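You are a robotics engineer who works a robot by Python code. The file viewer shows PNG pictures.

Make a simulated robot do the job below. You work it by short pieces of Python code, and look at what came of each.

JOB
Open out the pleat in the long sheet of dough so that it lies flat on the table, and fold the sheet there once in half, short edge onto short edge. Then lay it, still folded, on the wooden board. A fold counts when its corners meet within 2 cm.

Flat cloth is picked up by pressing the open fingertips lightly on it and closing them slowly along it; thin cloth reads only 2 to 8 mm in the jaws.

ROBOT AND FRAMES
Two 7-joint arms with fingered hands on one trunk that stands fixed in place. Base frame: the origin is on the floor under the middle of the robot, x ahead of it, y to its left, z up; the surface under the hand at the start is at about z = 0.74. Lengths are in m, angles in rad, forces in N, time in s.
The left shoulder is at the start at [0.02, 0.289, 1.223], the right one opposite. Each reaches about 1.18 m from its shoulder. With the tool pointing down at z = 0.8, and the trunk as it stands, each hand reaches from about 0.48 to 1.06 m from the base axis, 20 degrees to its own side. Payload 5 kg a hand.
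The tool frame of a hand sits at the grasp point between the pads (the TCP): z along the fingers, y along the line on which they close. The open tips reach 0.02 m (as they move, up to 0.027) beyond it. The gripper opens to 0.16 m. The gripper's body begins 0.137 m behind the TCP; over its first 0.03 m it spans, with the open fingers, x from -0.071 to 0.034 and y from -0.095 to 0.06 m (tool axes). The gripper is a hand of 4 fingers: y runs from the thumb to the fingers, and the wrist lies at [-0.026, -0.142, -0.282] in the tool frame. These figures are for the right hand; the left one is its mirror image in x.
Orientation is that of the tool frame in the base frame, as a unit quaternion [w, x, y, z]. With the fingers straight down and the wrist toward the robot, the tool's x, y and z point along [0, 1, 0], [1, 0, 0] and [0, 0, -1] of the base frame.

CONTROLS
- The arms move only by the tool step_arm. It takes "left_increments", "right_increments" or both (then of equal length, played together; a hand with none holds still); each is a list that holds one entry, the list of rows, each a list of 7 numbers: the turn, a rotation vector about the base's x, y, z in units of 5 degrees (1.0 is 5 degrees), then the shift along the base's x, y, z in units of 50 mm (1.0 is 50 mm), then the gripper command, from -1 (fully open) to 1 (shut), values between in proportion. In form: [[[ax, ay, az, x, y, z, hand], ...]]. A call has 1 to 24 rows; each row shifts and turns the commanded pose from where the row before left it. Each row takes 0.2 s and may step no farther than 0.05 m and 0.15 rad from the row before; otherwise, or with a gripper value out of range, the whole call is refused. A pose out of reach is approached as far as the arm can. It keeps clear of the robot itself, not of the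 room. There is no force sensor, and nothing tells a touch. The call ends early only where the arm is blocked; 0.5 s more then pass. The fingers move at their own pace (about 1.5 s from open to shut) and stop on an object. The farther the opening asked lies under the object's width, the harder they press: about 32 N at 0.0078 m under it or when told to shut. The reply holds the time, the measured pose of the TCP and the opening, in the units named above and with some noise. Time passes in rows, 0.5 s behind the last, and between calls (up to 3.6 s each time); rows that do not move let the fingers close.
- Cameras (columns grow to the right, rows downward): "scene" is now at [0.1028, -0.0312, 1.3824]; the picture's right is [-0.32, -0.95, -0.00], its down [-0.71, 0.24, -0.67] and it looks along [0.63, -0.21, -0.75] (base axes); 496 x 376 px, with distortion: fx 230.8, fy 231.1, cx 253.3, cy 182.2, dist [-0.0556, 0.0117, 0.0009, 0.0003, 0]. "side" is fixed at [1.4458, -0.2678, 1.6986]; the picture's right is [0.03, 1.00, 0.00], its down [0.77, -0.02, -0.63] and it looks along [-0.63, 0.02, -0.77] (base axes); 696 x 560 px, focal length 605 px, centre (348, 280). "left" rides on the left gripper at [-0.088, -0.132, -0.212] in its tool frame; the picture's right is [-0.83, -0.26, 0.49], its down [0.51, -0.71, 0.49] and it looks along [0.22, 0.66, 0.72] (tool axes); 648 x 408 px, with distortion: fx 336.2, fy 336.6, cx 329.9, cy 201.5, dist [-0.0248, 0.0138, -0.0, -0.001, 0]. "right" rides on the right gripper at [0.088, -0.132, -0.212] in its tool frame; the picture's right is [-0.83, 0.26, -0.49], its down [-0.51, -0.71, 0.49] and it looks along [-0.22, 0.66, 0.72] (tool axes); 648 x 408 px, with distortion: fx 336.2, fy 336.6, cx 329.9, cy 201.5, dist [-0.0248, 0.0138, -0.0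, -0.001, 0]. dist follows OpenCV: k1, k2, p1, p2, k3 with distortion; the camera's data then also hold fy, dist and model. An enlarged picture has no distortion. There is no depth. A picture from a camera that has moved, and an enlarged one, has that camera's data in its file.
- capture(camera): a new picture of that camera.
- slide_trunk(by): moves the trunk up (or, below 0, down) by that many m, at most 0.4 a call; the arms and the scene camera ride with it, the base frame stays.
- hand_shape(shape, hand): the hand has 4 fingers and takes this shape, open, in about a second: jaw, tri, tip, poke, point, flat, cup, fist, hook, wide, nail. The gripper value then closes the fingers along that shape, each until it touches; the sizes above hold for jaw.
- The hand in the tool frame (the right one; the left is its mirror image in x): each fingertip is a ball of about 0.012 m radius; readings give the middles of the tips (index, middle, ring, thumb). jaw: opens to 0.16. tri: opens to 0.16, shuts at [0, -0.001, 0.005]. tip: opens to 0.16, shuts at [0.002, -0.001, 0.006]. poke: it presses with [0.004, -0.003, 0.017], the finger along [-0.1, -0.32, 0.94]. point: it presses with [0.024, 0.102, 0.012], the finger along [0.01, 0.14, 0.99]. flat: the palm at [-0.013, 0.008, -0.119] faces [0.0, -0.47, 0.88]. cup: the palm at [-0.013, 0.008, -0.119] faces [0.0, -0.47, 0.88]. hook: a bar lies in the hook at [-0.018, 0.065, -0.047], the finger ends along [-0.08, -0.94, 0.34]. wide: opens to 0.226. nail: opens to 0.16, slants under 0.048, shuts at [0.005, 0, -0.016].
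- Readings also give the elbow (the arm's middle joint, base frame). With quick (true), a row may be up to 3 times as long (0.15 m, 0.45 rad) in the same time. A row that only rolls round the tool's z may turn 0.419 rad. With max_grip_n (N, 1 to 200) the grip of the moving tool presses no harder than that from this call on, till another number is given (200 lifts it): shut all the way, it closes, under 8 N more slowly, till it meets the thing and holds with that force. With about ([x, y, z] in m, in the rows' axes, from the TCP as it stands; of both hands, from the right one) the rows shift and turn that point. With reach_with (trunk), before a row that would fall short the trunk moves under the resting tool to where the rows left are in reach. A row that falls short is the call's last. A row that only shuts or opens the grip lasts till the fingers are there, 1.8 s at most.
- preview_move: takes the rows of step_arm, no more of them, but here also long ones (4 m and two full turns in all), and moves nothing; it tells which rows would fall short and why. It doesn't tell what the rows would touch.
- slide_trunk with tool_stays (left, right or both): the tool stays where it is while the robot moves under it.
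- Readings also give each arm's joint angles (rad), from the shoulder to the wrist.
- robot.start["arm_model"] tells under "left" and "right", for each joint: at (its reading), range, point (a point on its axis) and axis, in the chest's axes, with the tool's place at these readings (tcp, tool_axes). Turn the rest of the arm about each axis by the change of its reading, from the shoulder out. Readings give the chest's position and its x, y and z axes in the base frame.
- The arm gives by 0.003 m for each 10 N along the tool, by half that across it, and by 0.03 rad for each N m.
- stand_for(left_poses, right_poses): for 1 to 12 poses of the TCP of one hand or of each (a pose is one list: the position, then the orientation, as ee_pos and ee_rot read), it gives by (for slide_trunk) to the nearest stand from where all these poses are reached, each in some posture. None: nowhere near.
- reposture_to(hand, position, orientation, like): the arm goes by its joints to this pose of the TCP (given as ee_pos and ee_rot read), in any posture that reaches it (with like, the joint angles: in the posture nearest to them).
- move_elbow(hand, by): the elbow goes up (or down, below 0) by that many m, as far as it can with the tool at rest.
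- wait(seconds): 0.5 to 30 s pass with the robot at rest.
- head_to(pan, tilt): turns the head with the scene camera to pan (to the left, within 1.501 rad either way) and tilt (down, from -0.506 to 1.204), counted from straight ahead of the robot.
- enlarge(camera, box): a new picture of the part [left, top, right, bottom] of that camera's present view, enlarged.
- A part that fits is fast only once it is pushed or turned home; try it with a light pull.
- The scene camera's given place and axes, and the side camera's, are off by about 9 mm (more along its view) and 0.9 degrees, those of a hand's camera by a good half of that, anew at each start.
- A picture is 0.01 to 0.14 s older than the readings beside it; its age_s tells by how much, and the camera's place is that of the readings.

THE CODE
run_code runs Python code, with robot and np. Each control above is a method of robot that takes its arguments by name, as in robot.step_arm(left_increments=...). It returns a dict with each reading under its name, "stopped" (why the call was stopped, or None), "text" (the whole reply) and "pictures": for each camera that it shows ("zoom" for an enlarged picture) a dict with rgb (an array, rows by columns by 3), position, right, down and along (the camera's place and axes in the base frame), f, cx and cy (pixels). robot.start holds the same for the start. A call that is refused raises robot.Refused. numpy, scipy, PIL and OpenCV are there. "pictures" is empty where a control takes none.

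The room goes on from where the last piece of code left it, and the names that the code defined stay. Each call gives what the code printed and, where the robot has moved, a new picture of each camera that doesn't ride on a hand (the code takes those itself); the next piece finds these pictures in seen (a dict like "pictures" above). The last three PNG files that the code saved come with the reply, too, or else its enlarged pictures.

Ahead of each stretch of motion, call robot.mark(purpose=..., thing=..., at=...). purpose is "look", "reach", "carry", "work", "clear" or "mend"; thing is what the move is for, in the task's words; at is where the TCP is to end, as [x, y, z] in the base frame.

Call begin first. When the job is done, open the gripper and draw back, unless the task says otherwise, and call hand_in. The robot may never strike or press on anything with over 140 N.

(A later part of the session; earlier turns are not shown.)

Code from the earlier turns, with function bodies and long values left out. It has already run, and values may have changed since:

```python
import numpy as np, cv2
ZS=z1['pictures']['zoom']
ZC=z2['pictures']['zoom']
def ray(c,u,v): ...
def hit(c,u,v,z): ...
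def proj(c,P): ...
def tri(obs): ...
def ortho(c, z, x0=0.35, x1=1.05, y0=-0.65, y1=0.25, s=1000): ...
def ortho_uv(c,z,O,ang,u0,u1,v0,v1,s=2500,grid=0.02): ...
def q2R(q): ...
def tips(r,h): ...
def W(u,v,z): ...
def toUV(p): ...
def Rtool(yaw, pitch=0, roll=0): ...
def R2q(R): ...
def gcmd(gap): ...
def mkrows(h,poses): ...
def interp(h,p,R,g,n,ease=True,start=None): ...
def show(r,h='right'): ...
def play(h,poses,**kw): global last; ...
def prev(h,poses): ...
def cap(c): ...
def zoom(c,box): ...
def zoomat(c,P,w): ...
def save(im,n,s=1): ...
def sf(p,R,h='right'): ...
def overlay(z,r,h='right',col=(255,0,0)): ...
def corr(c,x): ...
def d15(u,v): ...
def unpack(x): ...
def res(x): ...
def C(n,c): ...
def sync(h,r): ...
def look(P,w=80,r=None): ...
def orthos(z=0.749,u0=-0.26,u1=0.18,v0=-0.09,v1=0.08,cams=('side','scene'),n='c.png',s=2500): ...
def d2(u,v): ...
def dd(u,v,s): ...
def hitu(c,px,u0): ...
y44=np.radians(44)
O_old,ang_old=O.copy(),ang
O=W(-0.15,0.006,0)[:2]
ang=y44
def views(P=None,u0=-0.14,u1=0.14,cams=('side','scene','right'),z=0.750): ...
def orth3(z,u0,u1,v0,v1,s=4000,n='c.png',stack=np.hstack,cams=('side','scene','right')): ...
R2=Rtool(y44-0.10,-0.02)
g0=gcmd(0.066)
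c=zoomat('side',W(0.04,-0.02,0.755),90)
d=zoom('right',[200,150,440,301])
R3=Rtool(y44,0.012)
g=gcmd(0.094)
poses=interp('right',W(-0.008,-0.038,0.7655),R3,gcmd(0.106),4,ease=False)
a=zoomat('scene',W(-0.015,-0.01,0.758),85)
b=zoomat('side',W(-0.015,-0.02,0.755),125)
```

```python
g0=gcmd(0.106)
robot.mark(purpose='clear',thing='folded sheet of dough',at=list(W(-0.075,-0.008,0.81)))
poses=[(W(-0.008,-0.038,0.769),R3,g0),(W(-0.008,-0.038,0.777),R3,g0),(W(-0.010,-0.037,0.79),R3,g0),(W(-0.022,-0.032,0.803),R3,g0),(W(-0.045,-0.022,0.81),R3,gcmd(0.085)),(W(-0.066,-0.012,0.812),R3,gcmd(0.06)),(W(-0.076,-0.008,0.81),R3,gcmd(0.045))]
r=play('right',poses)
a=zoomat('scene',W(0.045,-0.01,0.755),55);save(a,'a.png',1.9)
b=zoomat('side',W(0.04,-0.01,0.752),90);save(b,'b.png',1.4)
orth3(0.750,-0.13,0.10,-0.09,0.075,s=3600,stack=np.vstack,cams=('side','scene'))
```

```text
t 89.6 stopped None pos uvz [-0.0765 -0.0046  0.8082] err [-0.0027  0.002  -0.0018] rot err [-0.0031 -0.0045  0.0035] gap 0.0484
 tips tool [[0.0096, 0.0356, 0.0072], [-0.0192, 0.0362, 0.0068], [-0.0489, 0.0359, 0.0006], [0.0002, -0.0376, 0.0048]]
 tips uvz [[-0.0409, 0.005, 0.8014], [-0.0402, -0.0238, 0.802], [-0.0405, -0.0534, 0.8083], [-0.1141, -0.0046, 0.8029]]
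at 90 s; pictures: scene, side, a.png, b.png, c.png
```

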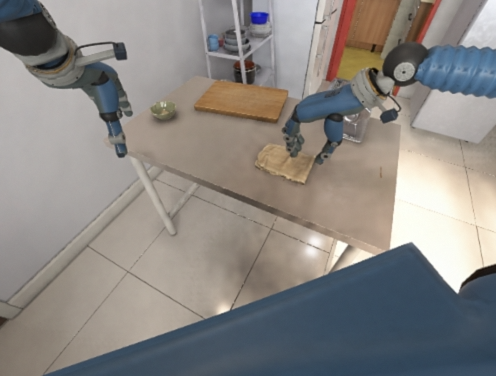

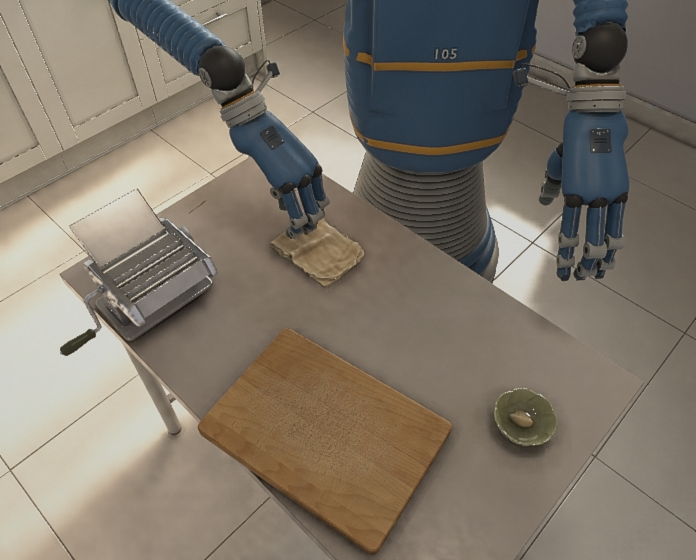

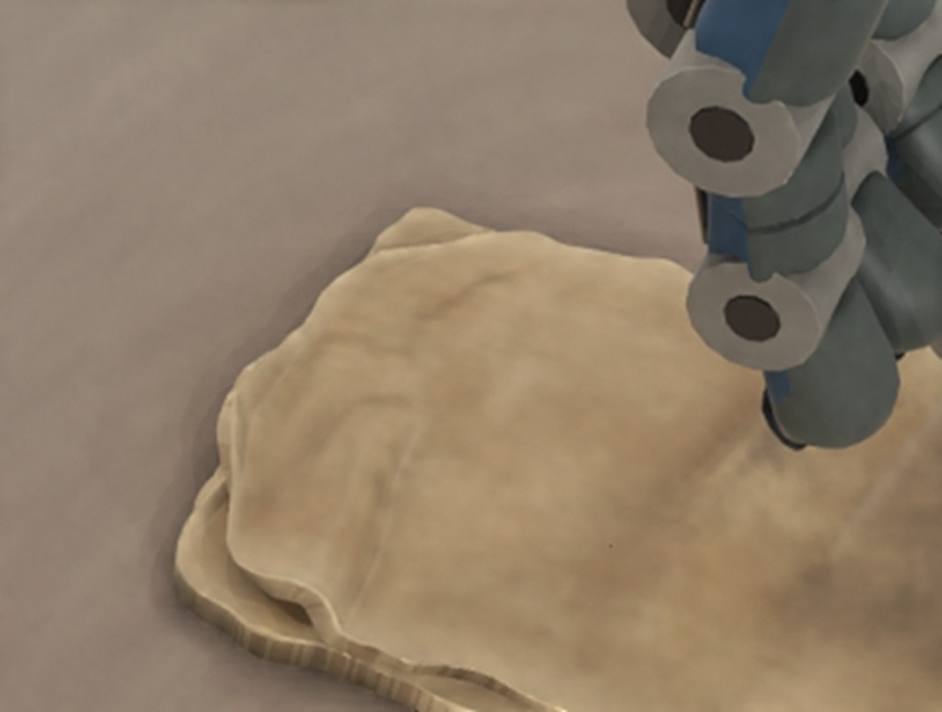

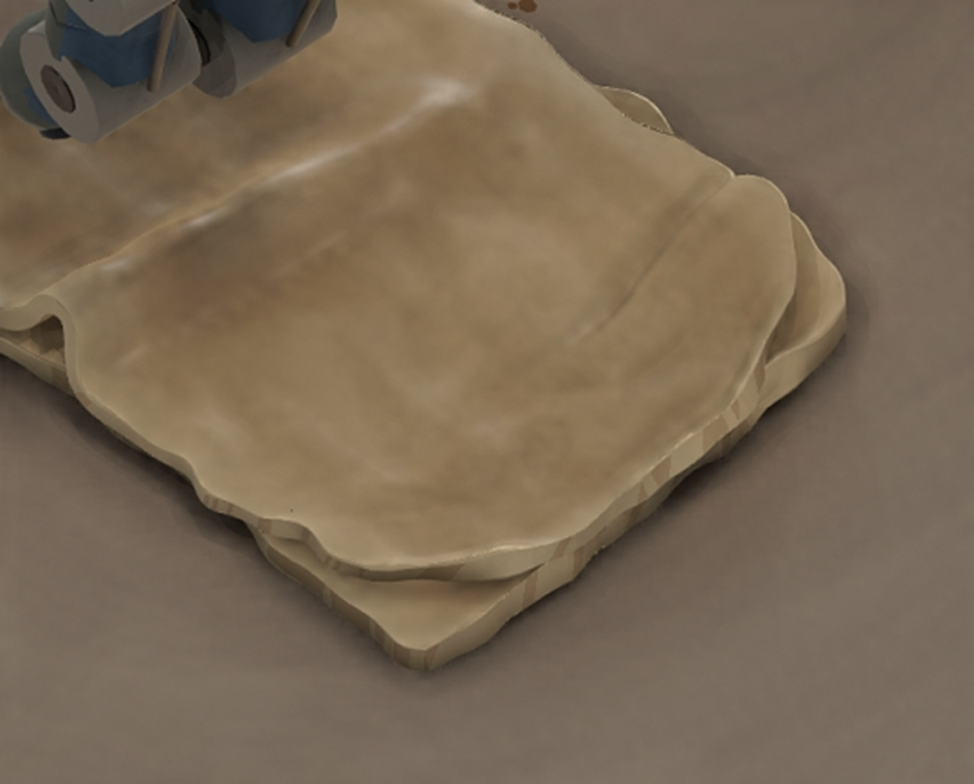

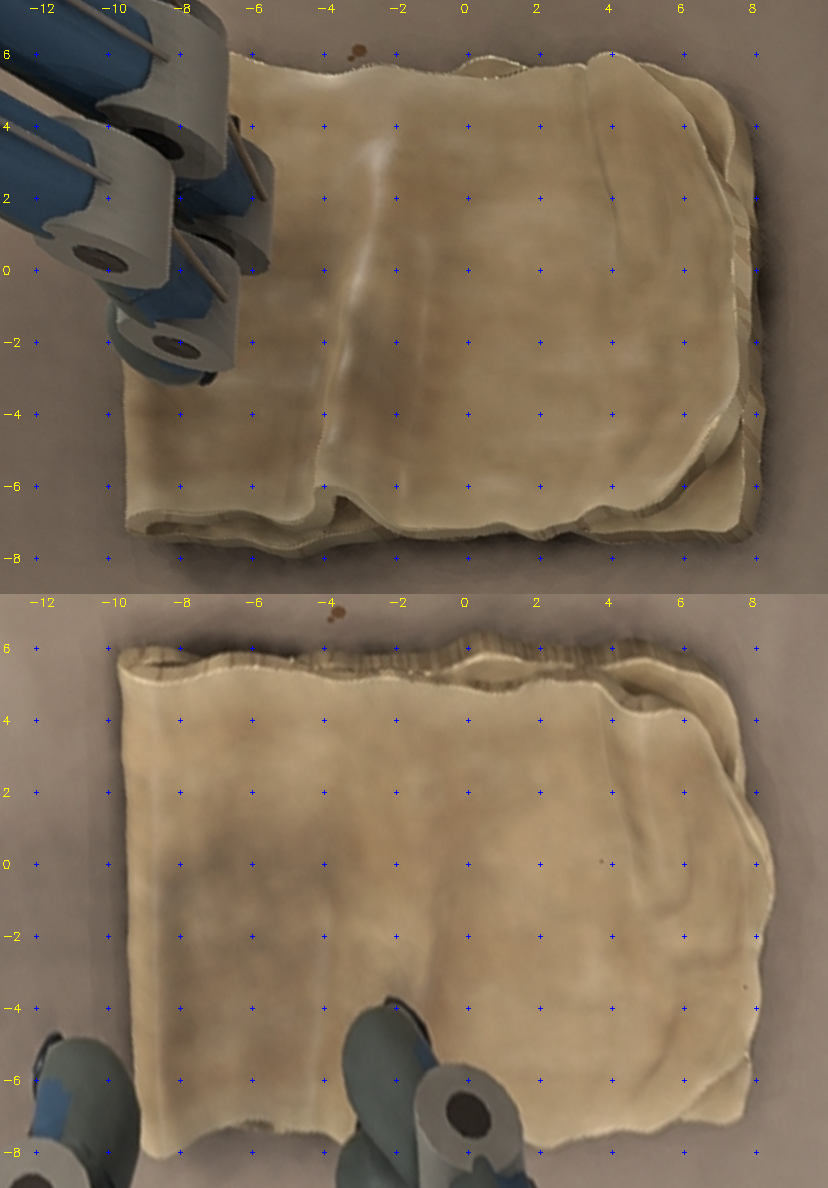

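```python
def enh(im,k=4,sg=25):
    g=cv2.cvtColor(im,cv2.COLOR_RGB2GRAY).astype(np.float32);g=cv2.GaussianBlur(g,(0,0),1.0)
    return np.clip(128+k*(g-cv2.GaussianBlur(g,(0,0),sg)),0,255).astype(np.uint8)
ps=zoomat('side',W(0.035,-0.01,0.752),105);pc_=zoomat('scene',W(0.035,-0.01,0.755),62)
hc=cap('right');u_,v_=proj(C('right',hc),W(0.04,0.0,0.752))[0];print(u_,v_)
ph=zoom('right',[u_-90,v_-57,u_+90,v_+57]);save(ph,'b.png',1.5)
o1=ortho_uv(C('side',ps),0.753,O,ang,-0.01,0.095,-0.085,0.07,s=5000,grid=0.01);o2=ortho_uv(C('scene',pc_),0.753,O,ang,-0.01,0.095,-0.085,0.07,s=5000,grid=0.01)
save(np.hstack([enh(o1,8,12),enh(o2,8,12)]),'a.png')
o=ortho_uv(C('side',ZS),0.748,O_old,ang_old,0.0,0.16,-0.09,0.07,s=4500,grid=0.01);o3=ortho_uv(C('scene',ZC),0.748,O_old,ang_old,0.0,0.16,-0.09,0.07,s=4500,grid=0.01)
save(np.hstack([o,o3]),'c.png')
```

```text
332.05686606172026 204.25337391596508
at 90 s; pictures: b.png, a.png, c.png
```

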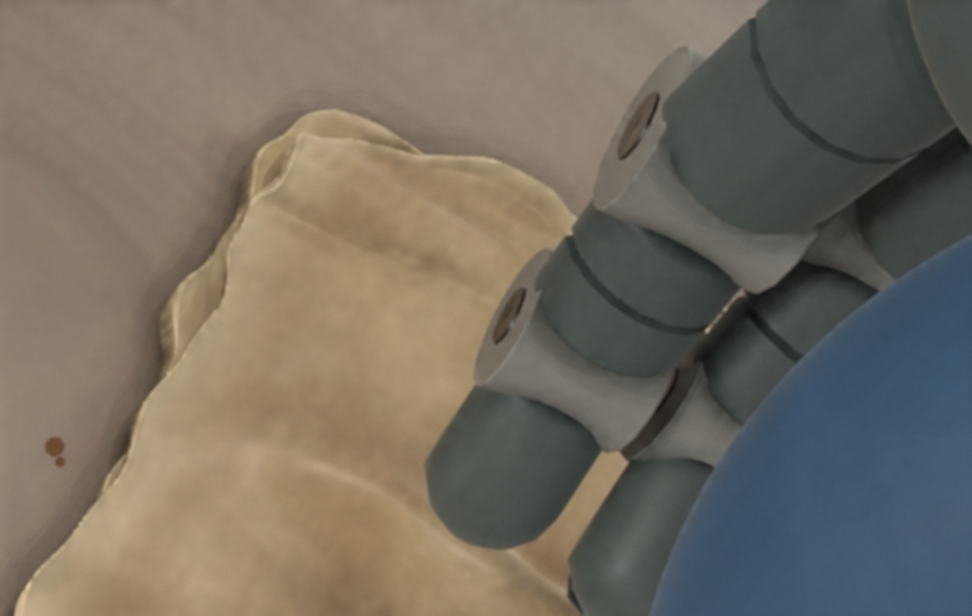

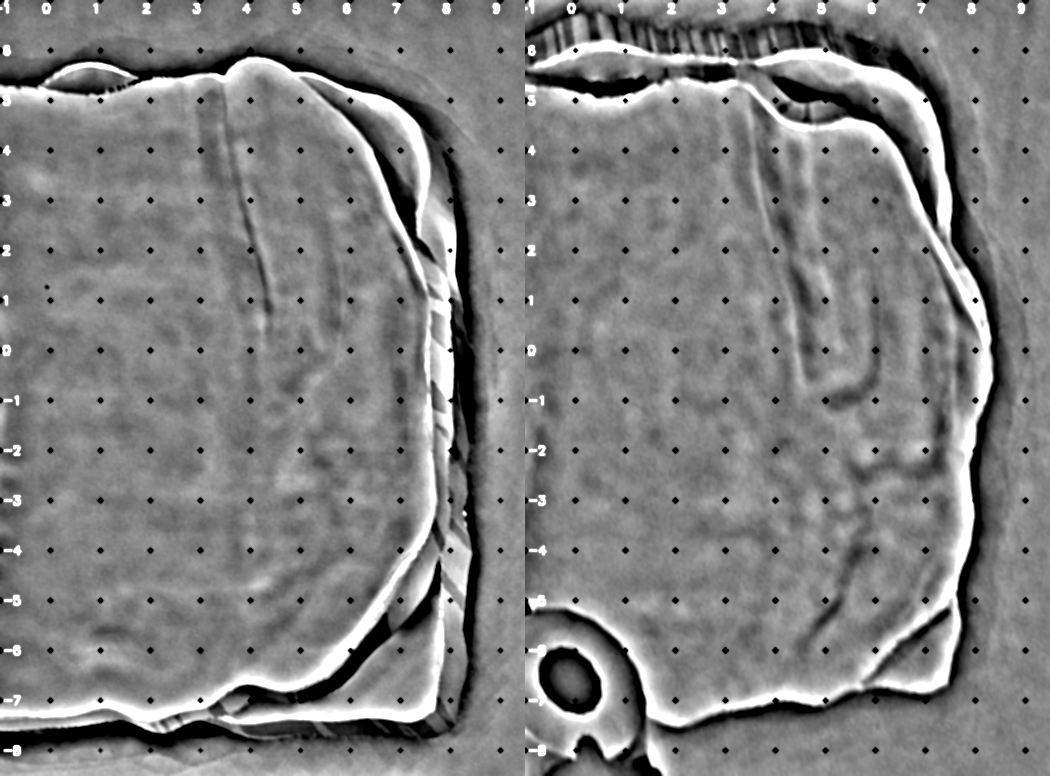

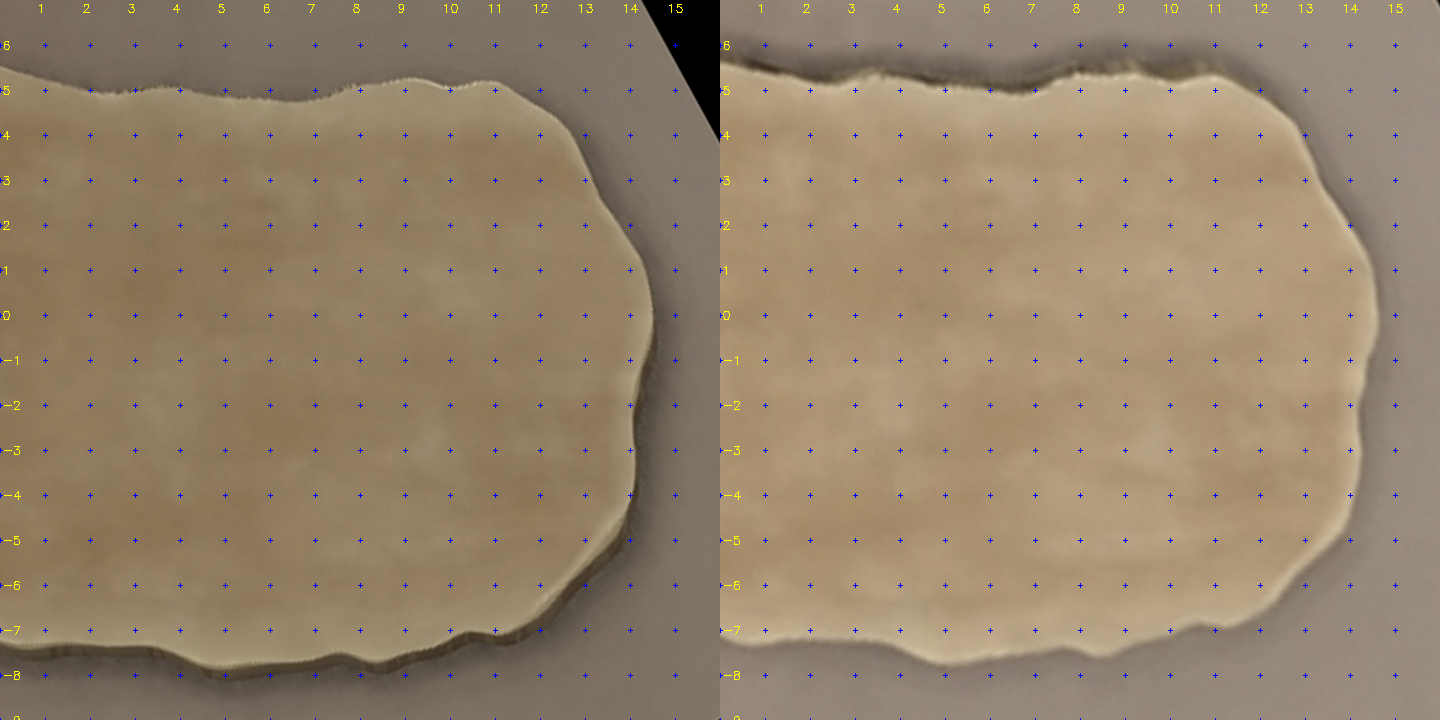

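```python
R4=Rtool(y44,-0.12);g=gcmd(0.045)
robot.mark(purpose='mend',thing='wave in the upper layer of the sheet of dough',at=list(W(-0.05,-0.036,0.774)))
poses=[(W(-0.079,-0.020,0.803),Rtool(y44,-0.04),g),(W(-0.081,-0.032,0.793),Rtool(y44,-0.09),g),(W(-0.080,-0.036,0.784),R4,g),(W(-0.077,-0.036,0.778),R4,g),(W(-0.073,-0.036,0.775),R4,g),(W(-0.069,-0.036,0.774),R4,g),(W(-0.064,-0.036,0.774),R4,g),(W(-0.060,-0.036,0.774),R4,g)]
r=play('right',poses)
a=zoomat('scene',W(-0.01,-0.01,0.758),85);save(a,'a.png',2)
b=zoomat('side',W(0.0,-0.02,0.755),125);save(b,'b.png',1.4)
orth3(0.750,-0.13,0.11,-0.09,0.075,s=3600,stack=np.vstack,cams=('side','scene'))
```

```text
t 91.8 stopped None pos uvz [-0.0597 -0.0326  0.773 ] err [-0.0022  0.0027 -0.001 ] rot err [-0.0026  0.0027  0.0065] gap 0.046
 tips tool [[0.0113, 0.0344, 0.0062], [-0.0195, 0.0347, 0.0059], [-0.0489, 0.0359, 0.0006], [0.0003, -0.0362, 0.0036]]
 tips uvz [[-0.0264, -0.0211, 0.7626], [-0.0259, -0.0519, 0.7629], [-0.0239, -0.0812, 0.768], [-0.0961, -0.0325, 0.7739]]
at 92 s; pictures: scene, side, a.png, b.png, c.png
```

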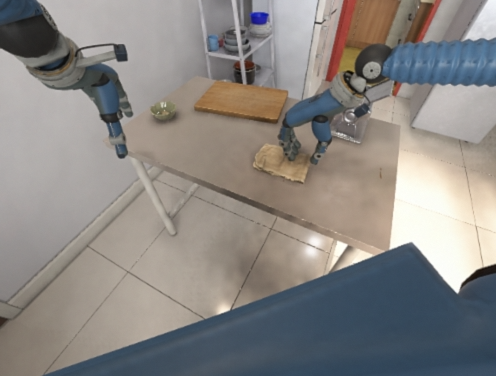

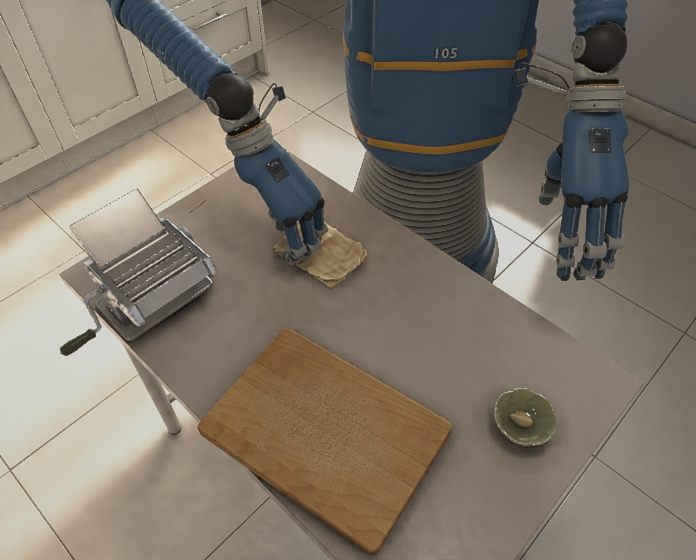

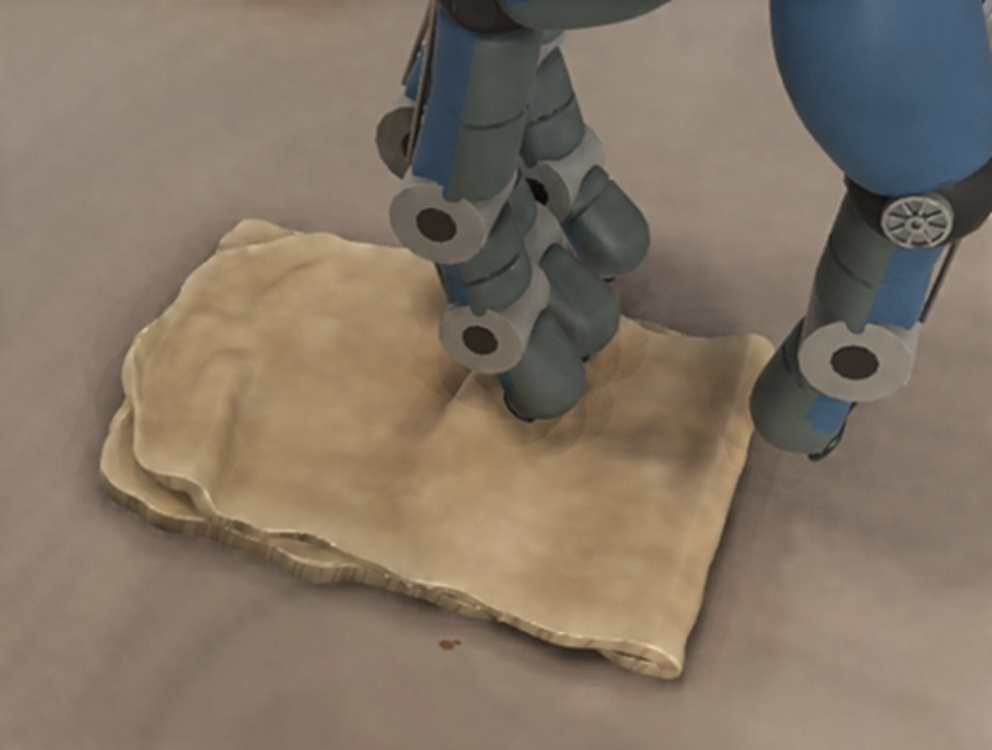

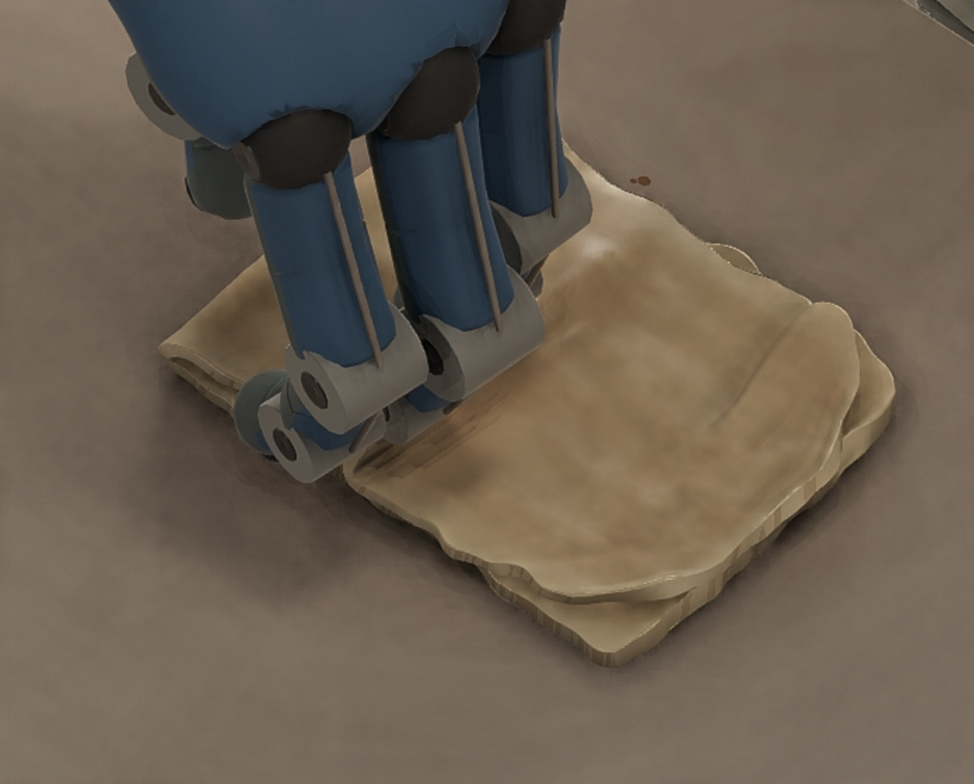

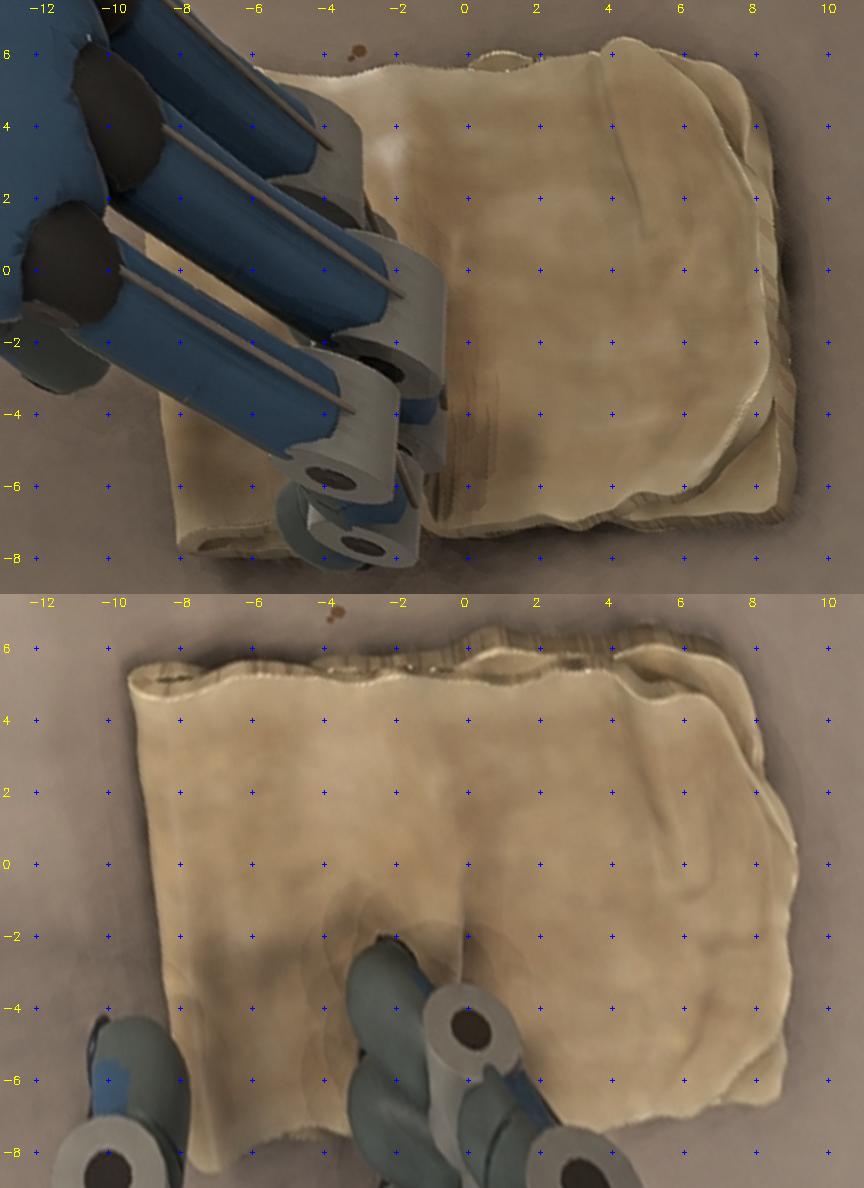

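```python
robot.mark(purpose='work',thing='far corners of the folded sheet of dough, pressed together',at=list(W(0.0475,-0.0755,0.7665)))
poses=[(W(-0.060,-0.036,0.781),R4,g),(W(-0.058,-0.037,0.792),R4,g),(W(-0.042,-0.043,0.801),R4,g),(W(-0.01,-0.055,0.802),R4,g),(W(0.022,-0.067,0.798),R4,g),(W(0.042,-0.074,0.79),R4,g),(W(0.047,-0.0755,0.781),R4,g),(W(0.047,-0.0755,0.775),R4,g)]
r=play('right',poses)
a=zoomat('scene',W(0.07,-0.05,0.755),42);save(a,'a.png',1.9)
b=zoomat('side',W(0.07,-0.05,0.752),80);save(b,'b.png',1.3)
orth3(0.750,0.0,0.11,-0.09,0.075,s=4000)
```

```text
t 93.8 stopped None pos uvz [ 0.0488 -0.0729  0.772 ] err [-0.0005  0.0031 -0.003 ] rot err [-0.0018  0.0046  0.0064] gap 0.0464
 tips tool [[0.0104, 0.0349, 0.006], [-0.0196, 0.035, 0.0059], [-0.0489, 0.0359, 0.0006], [0.0003, -0.0362, 0.0036]]
 tips uvz [[0.0826, -0.0623, 0.7617], [0.083, -0.0923, 0.7618], [0.0847, -0.1216, 0.7669], [0.0125, -0.0728, 0.7729]]
at 94 s; pictures: scene, side, a.png, b.png, c.png
```

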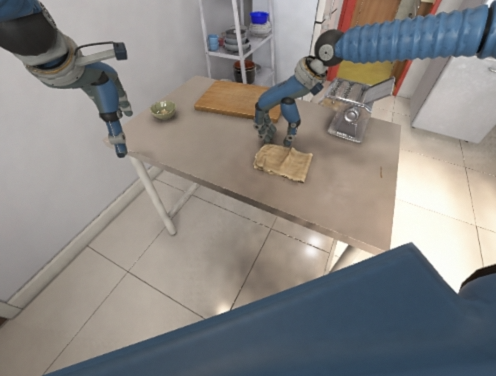

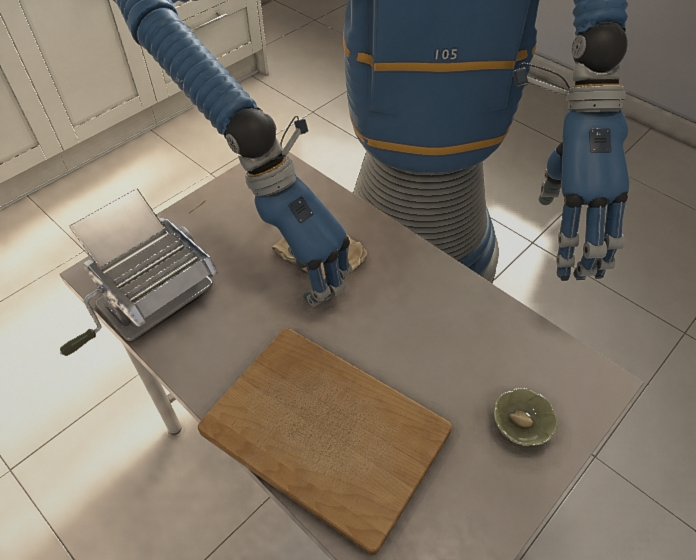

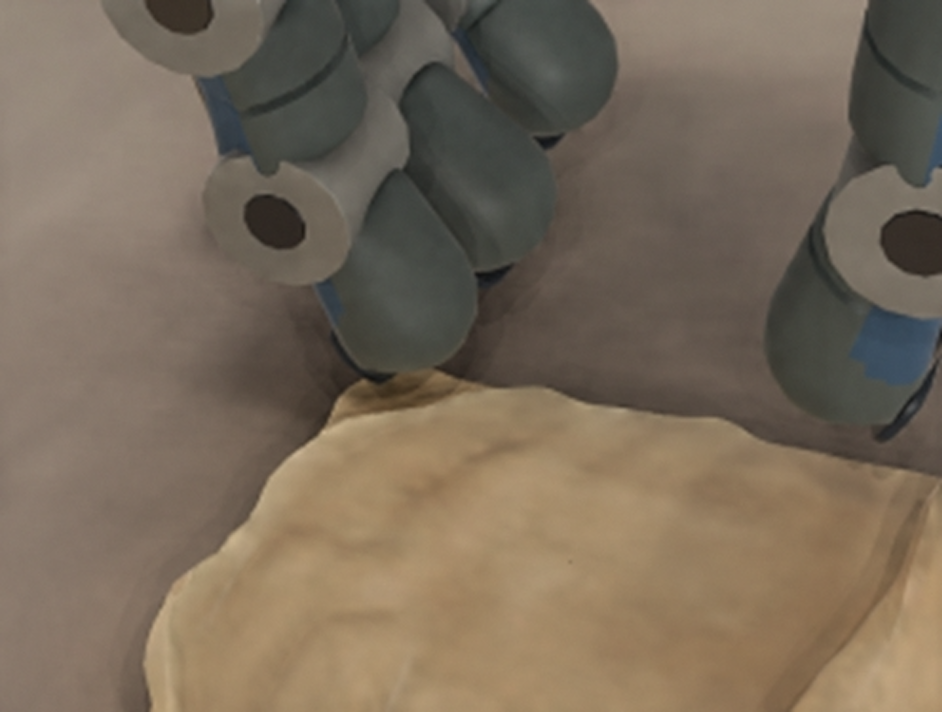

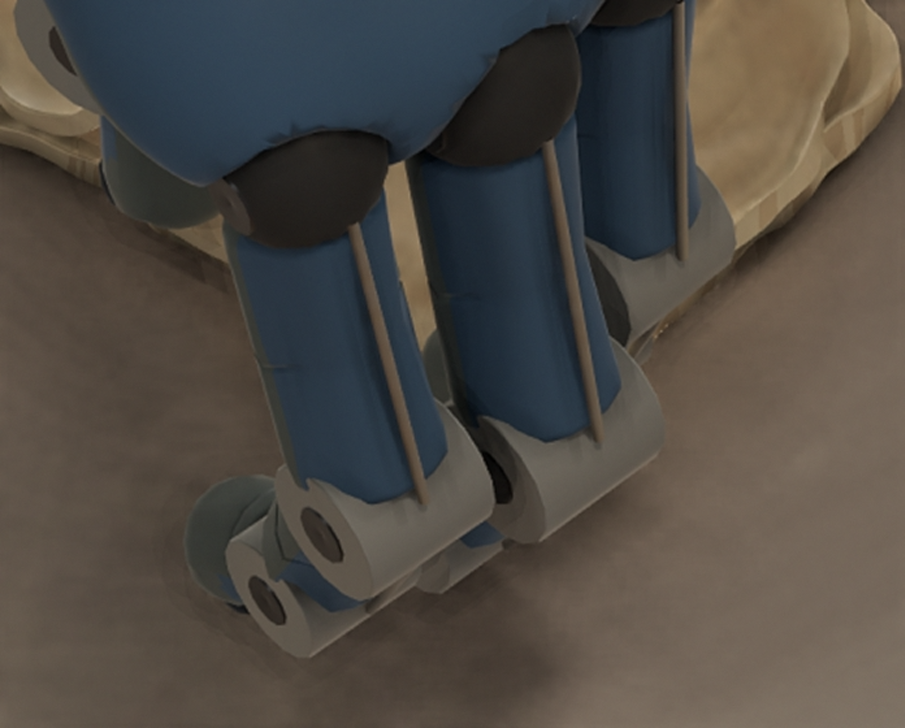

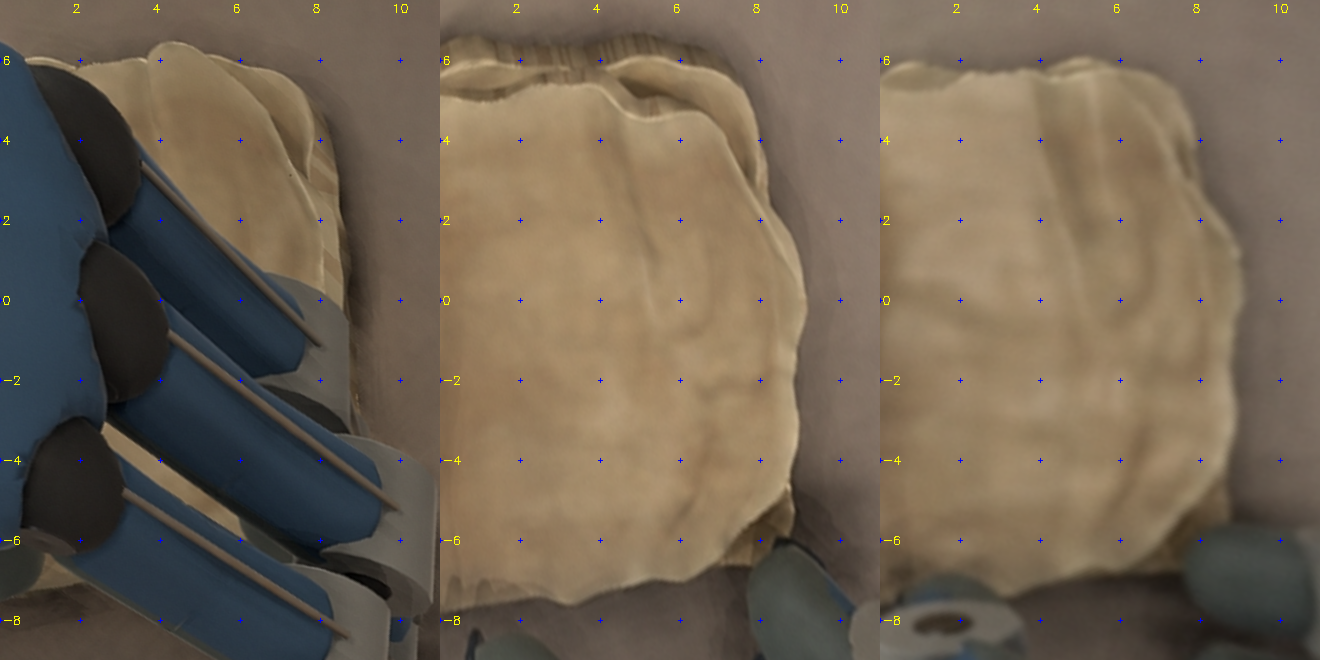

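```python
a0=zoomat('scene',W(0.075,-0.055,0.755),42);h0=cap('right');u_,v_=proj(C('right',h0),W(0.075,-0.055,0.752))[0];hb=[u_-54,v_-34,u_+54,v_+34];b0=zoom('right',hb)
r=play('right',[(W(0.046,-0.0745,0.772),R4,g),(W(0.0455,-0.074,0.769),R4,g),(W(0.0455,-0.074,0.767),R4,g)])
a1=zoomat('scene',W(0.075,-0.055,0.755),42);b1=zoom('right',hb)
save(np.hstack([a0['rgb'],a1['rgb']]),'a.png',1.5);save(np.hstack([b0['rgb'],b1['rgb']]),'b.png',1.2)
```

```text
t 94.7 stopped None pos uvz [ 0.0468 -0.0715  0.7672] err [-0.0008  0.0027  0.0002] rot err [0.0029 0.0003 0.0045] gap 0.0466
 tips tool [[0.0104, 0.0349, 0.006], [-0.0196, 0.035, 0.0059], [-0.0489, 0.0359, 0.0006], [0.0003, -0.0362, 0.0036]]
 tips uvz [[0.0807, -0.0609, 0.7571], [0.081, -0.0909, 0.7572], [0.0826, -0.1202, 0.7623], [0.0105, -0.0714, 0.7679]]
at 95 s; pictures: scene, side, a.png, b.png
```

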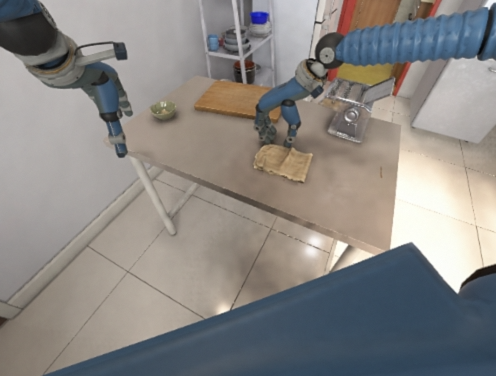

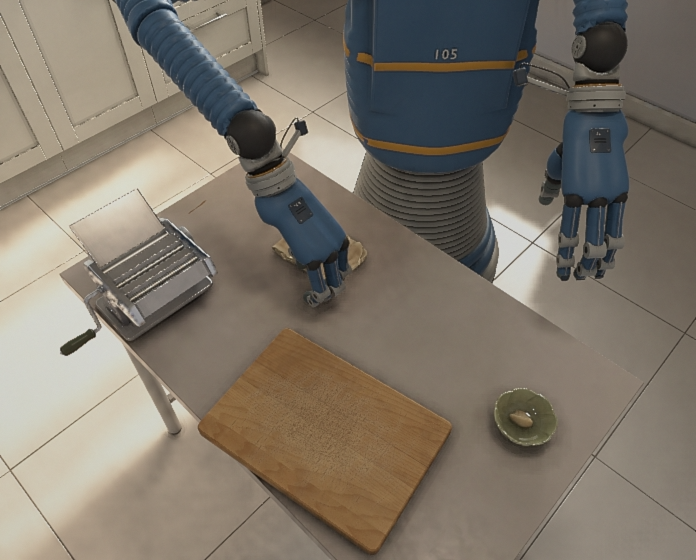

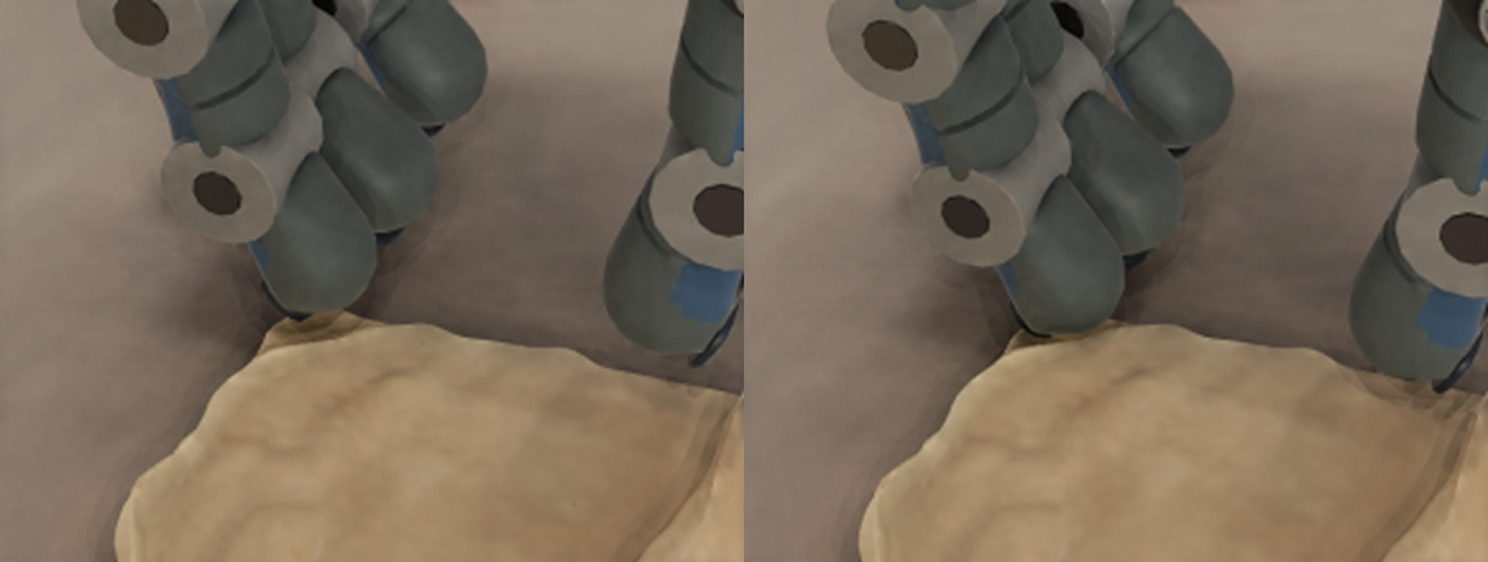

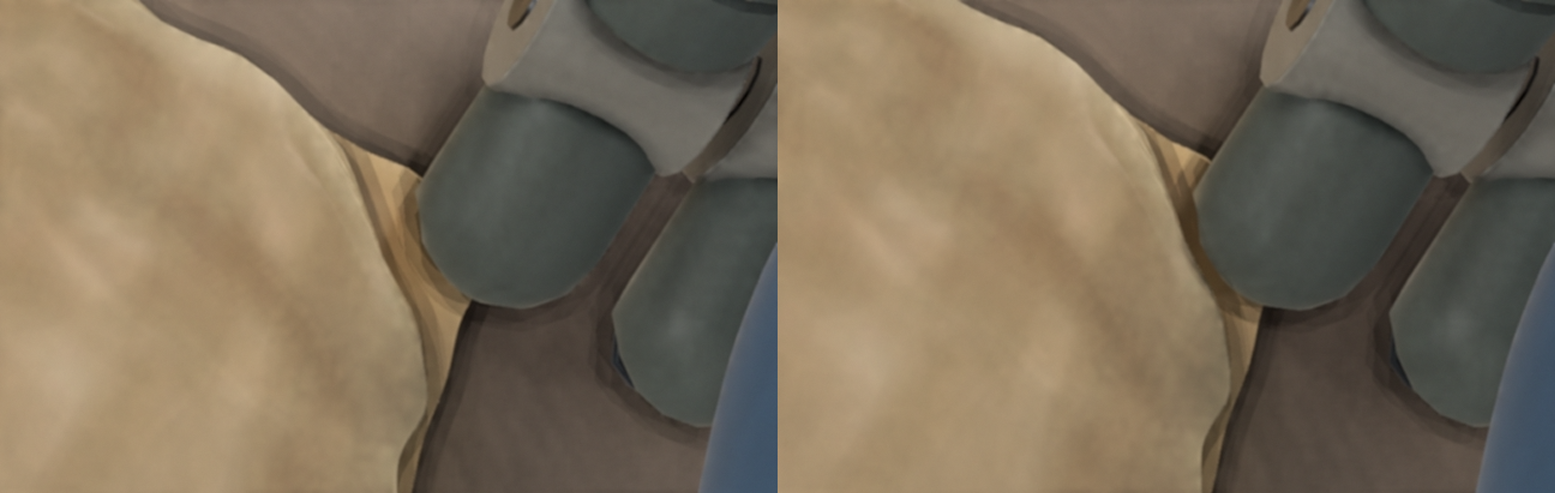

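```python
g0_=cv2.cvtColor(a0['rgb'],cv2.COLOR_RGB2GRAY);g1_=cv2.cvtColor(a1['rgb'],cv2.COLOR_RGB2GRAY)
print(a0['position'],a1['position'],a0['cx'],a1['cx'],a0['cy'],a1['cy'])
im=np.stack([g0_,g1_,g1_],2)[150:330,60:360]
save(np.clip((im.astype(float)-60)*2,0,255).astype(np.uint8),'a.png',3.5)
o0=ortho_uv(C('right',b0),0.752,O,ang,0.045,0.10,-0.08,-0.025,s=12000,grid=0.01);o1=ortho_uv(C('right',b1),0.752,O,ang,0.045,0.10,-0.08,-0.025,s=12000,grid=0.01)
save(np.hstack([o0,o1]),'b.png')
```

```text
[ 0.1022 -0.031   1.2512] [ 0.102  -0.0309  1.2513] 52.7 52.7 656.2 656.2
at 95 s; pictures: a.png, b.png
```

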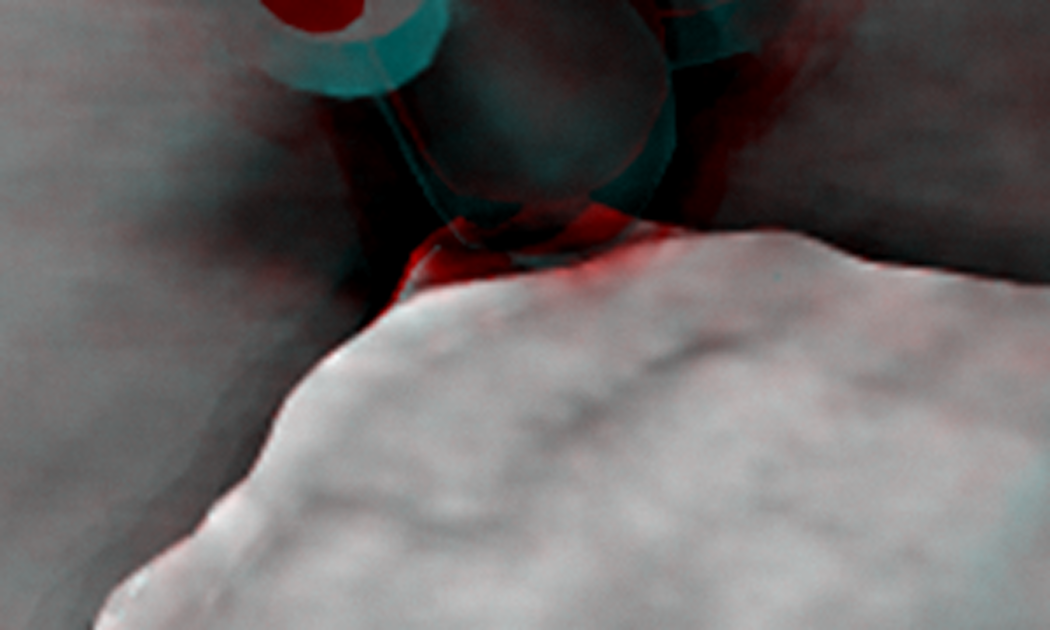

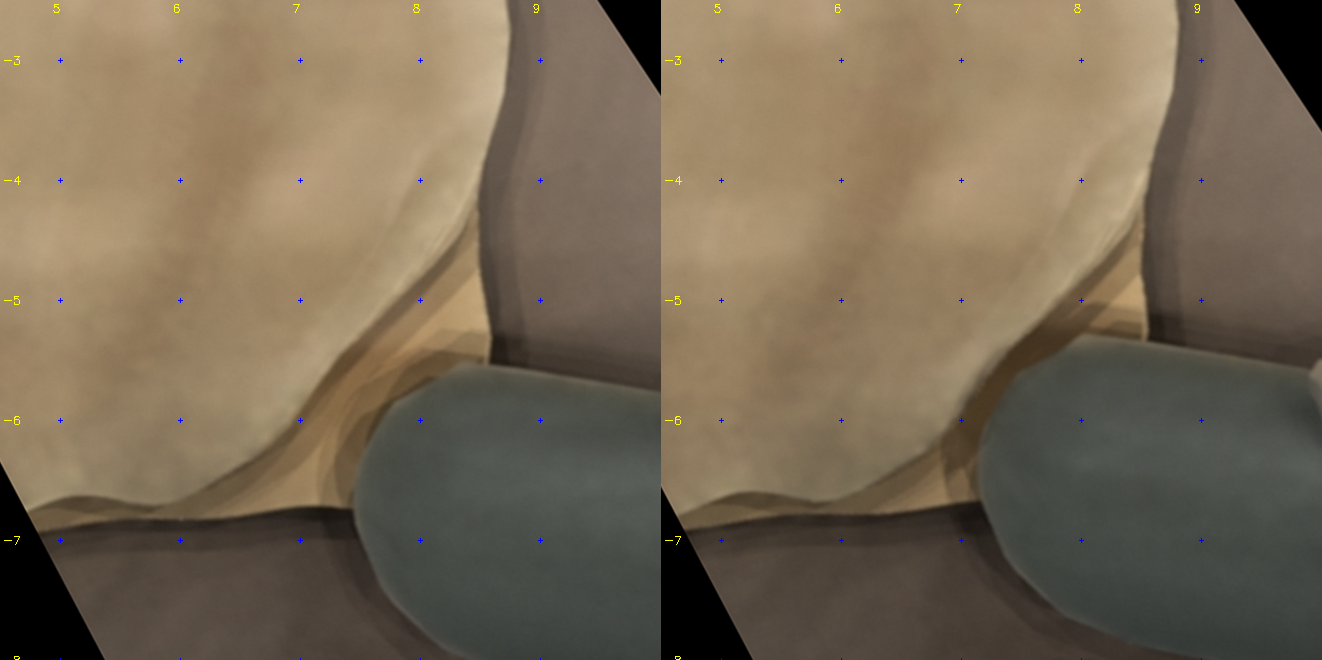

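```python
R5=Rtool(y44,-0.13)
robot.mark(purpose='work',thing='far corners of the folded sheet of dough, nudged together',at=list(W(0.0497,-0.0786,0.765)))
poses=[(W(0.0455,-0.074,0.772),R4,g),(W(0.048,-0.078,0.777),R5,g),(W(0.055,-0.088,0.776),R5,g),(W(0.0575,-0.091,0.770),R5,g),(W(0.0575,-0.091,0.7655),R5,g)]
poses+=interp('right',W(0.0497,-0.0786,0.7652),R5,g,4,ease=False,start=poses[-1])
r=play('right',poses)
a1=zoomat('scene',W(0.075,-0.045,0.755),42);b1=zoom('right',hb)
save(a1,'a.png',1.8);save(b1,'b.png',1.4)
orth3(0.750,0.0,0.11,-0.09,0.075,s=4000)
```

```text
t 96.9 stopped None pos uvz [ 0.053  -0.0765  0.7651] err [ 0.0009  0.0038 -0.0001] rot err [ 0.0046 -0.009   0.0048] gap 0.0456
 tips tool [[0.0094, 0.0357, 0.0073], [-0.0196, 0.035, 0.0059], [-0.0489, 0.0359, 0.0006], [0.0003, -0.0362, 0.0036]]
 tips uvz [[0.0875, -0.067, 0.7535], [0.0871, -0.096, 0.7551], [0.0888, -0.1252, 0.7603], [0.0166, -0.0764, 0.7659]]
at 97 s; pictures: scene, side, a.png, b.png, c.png
```

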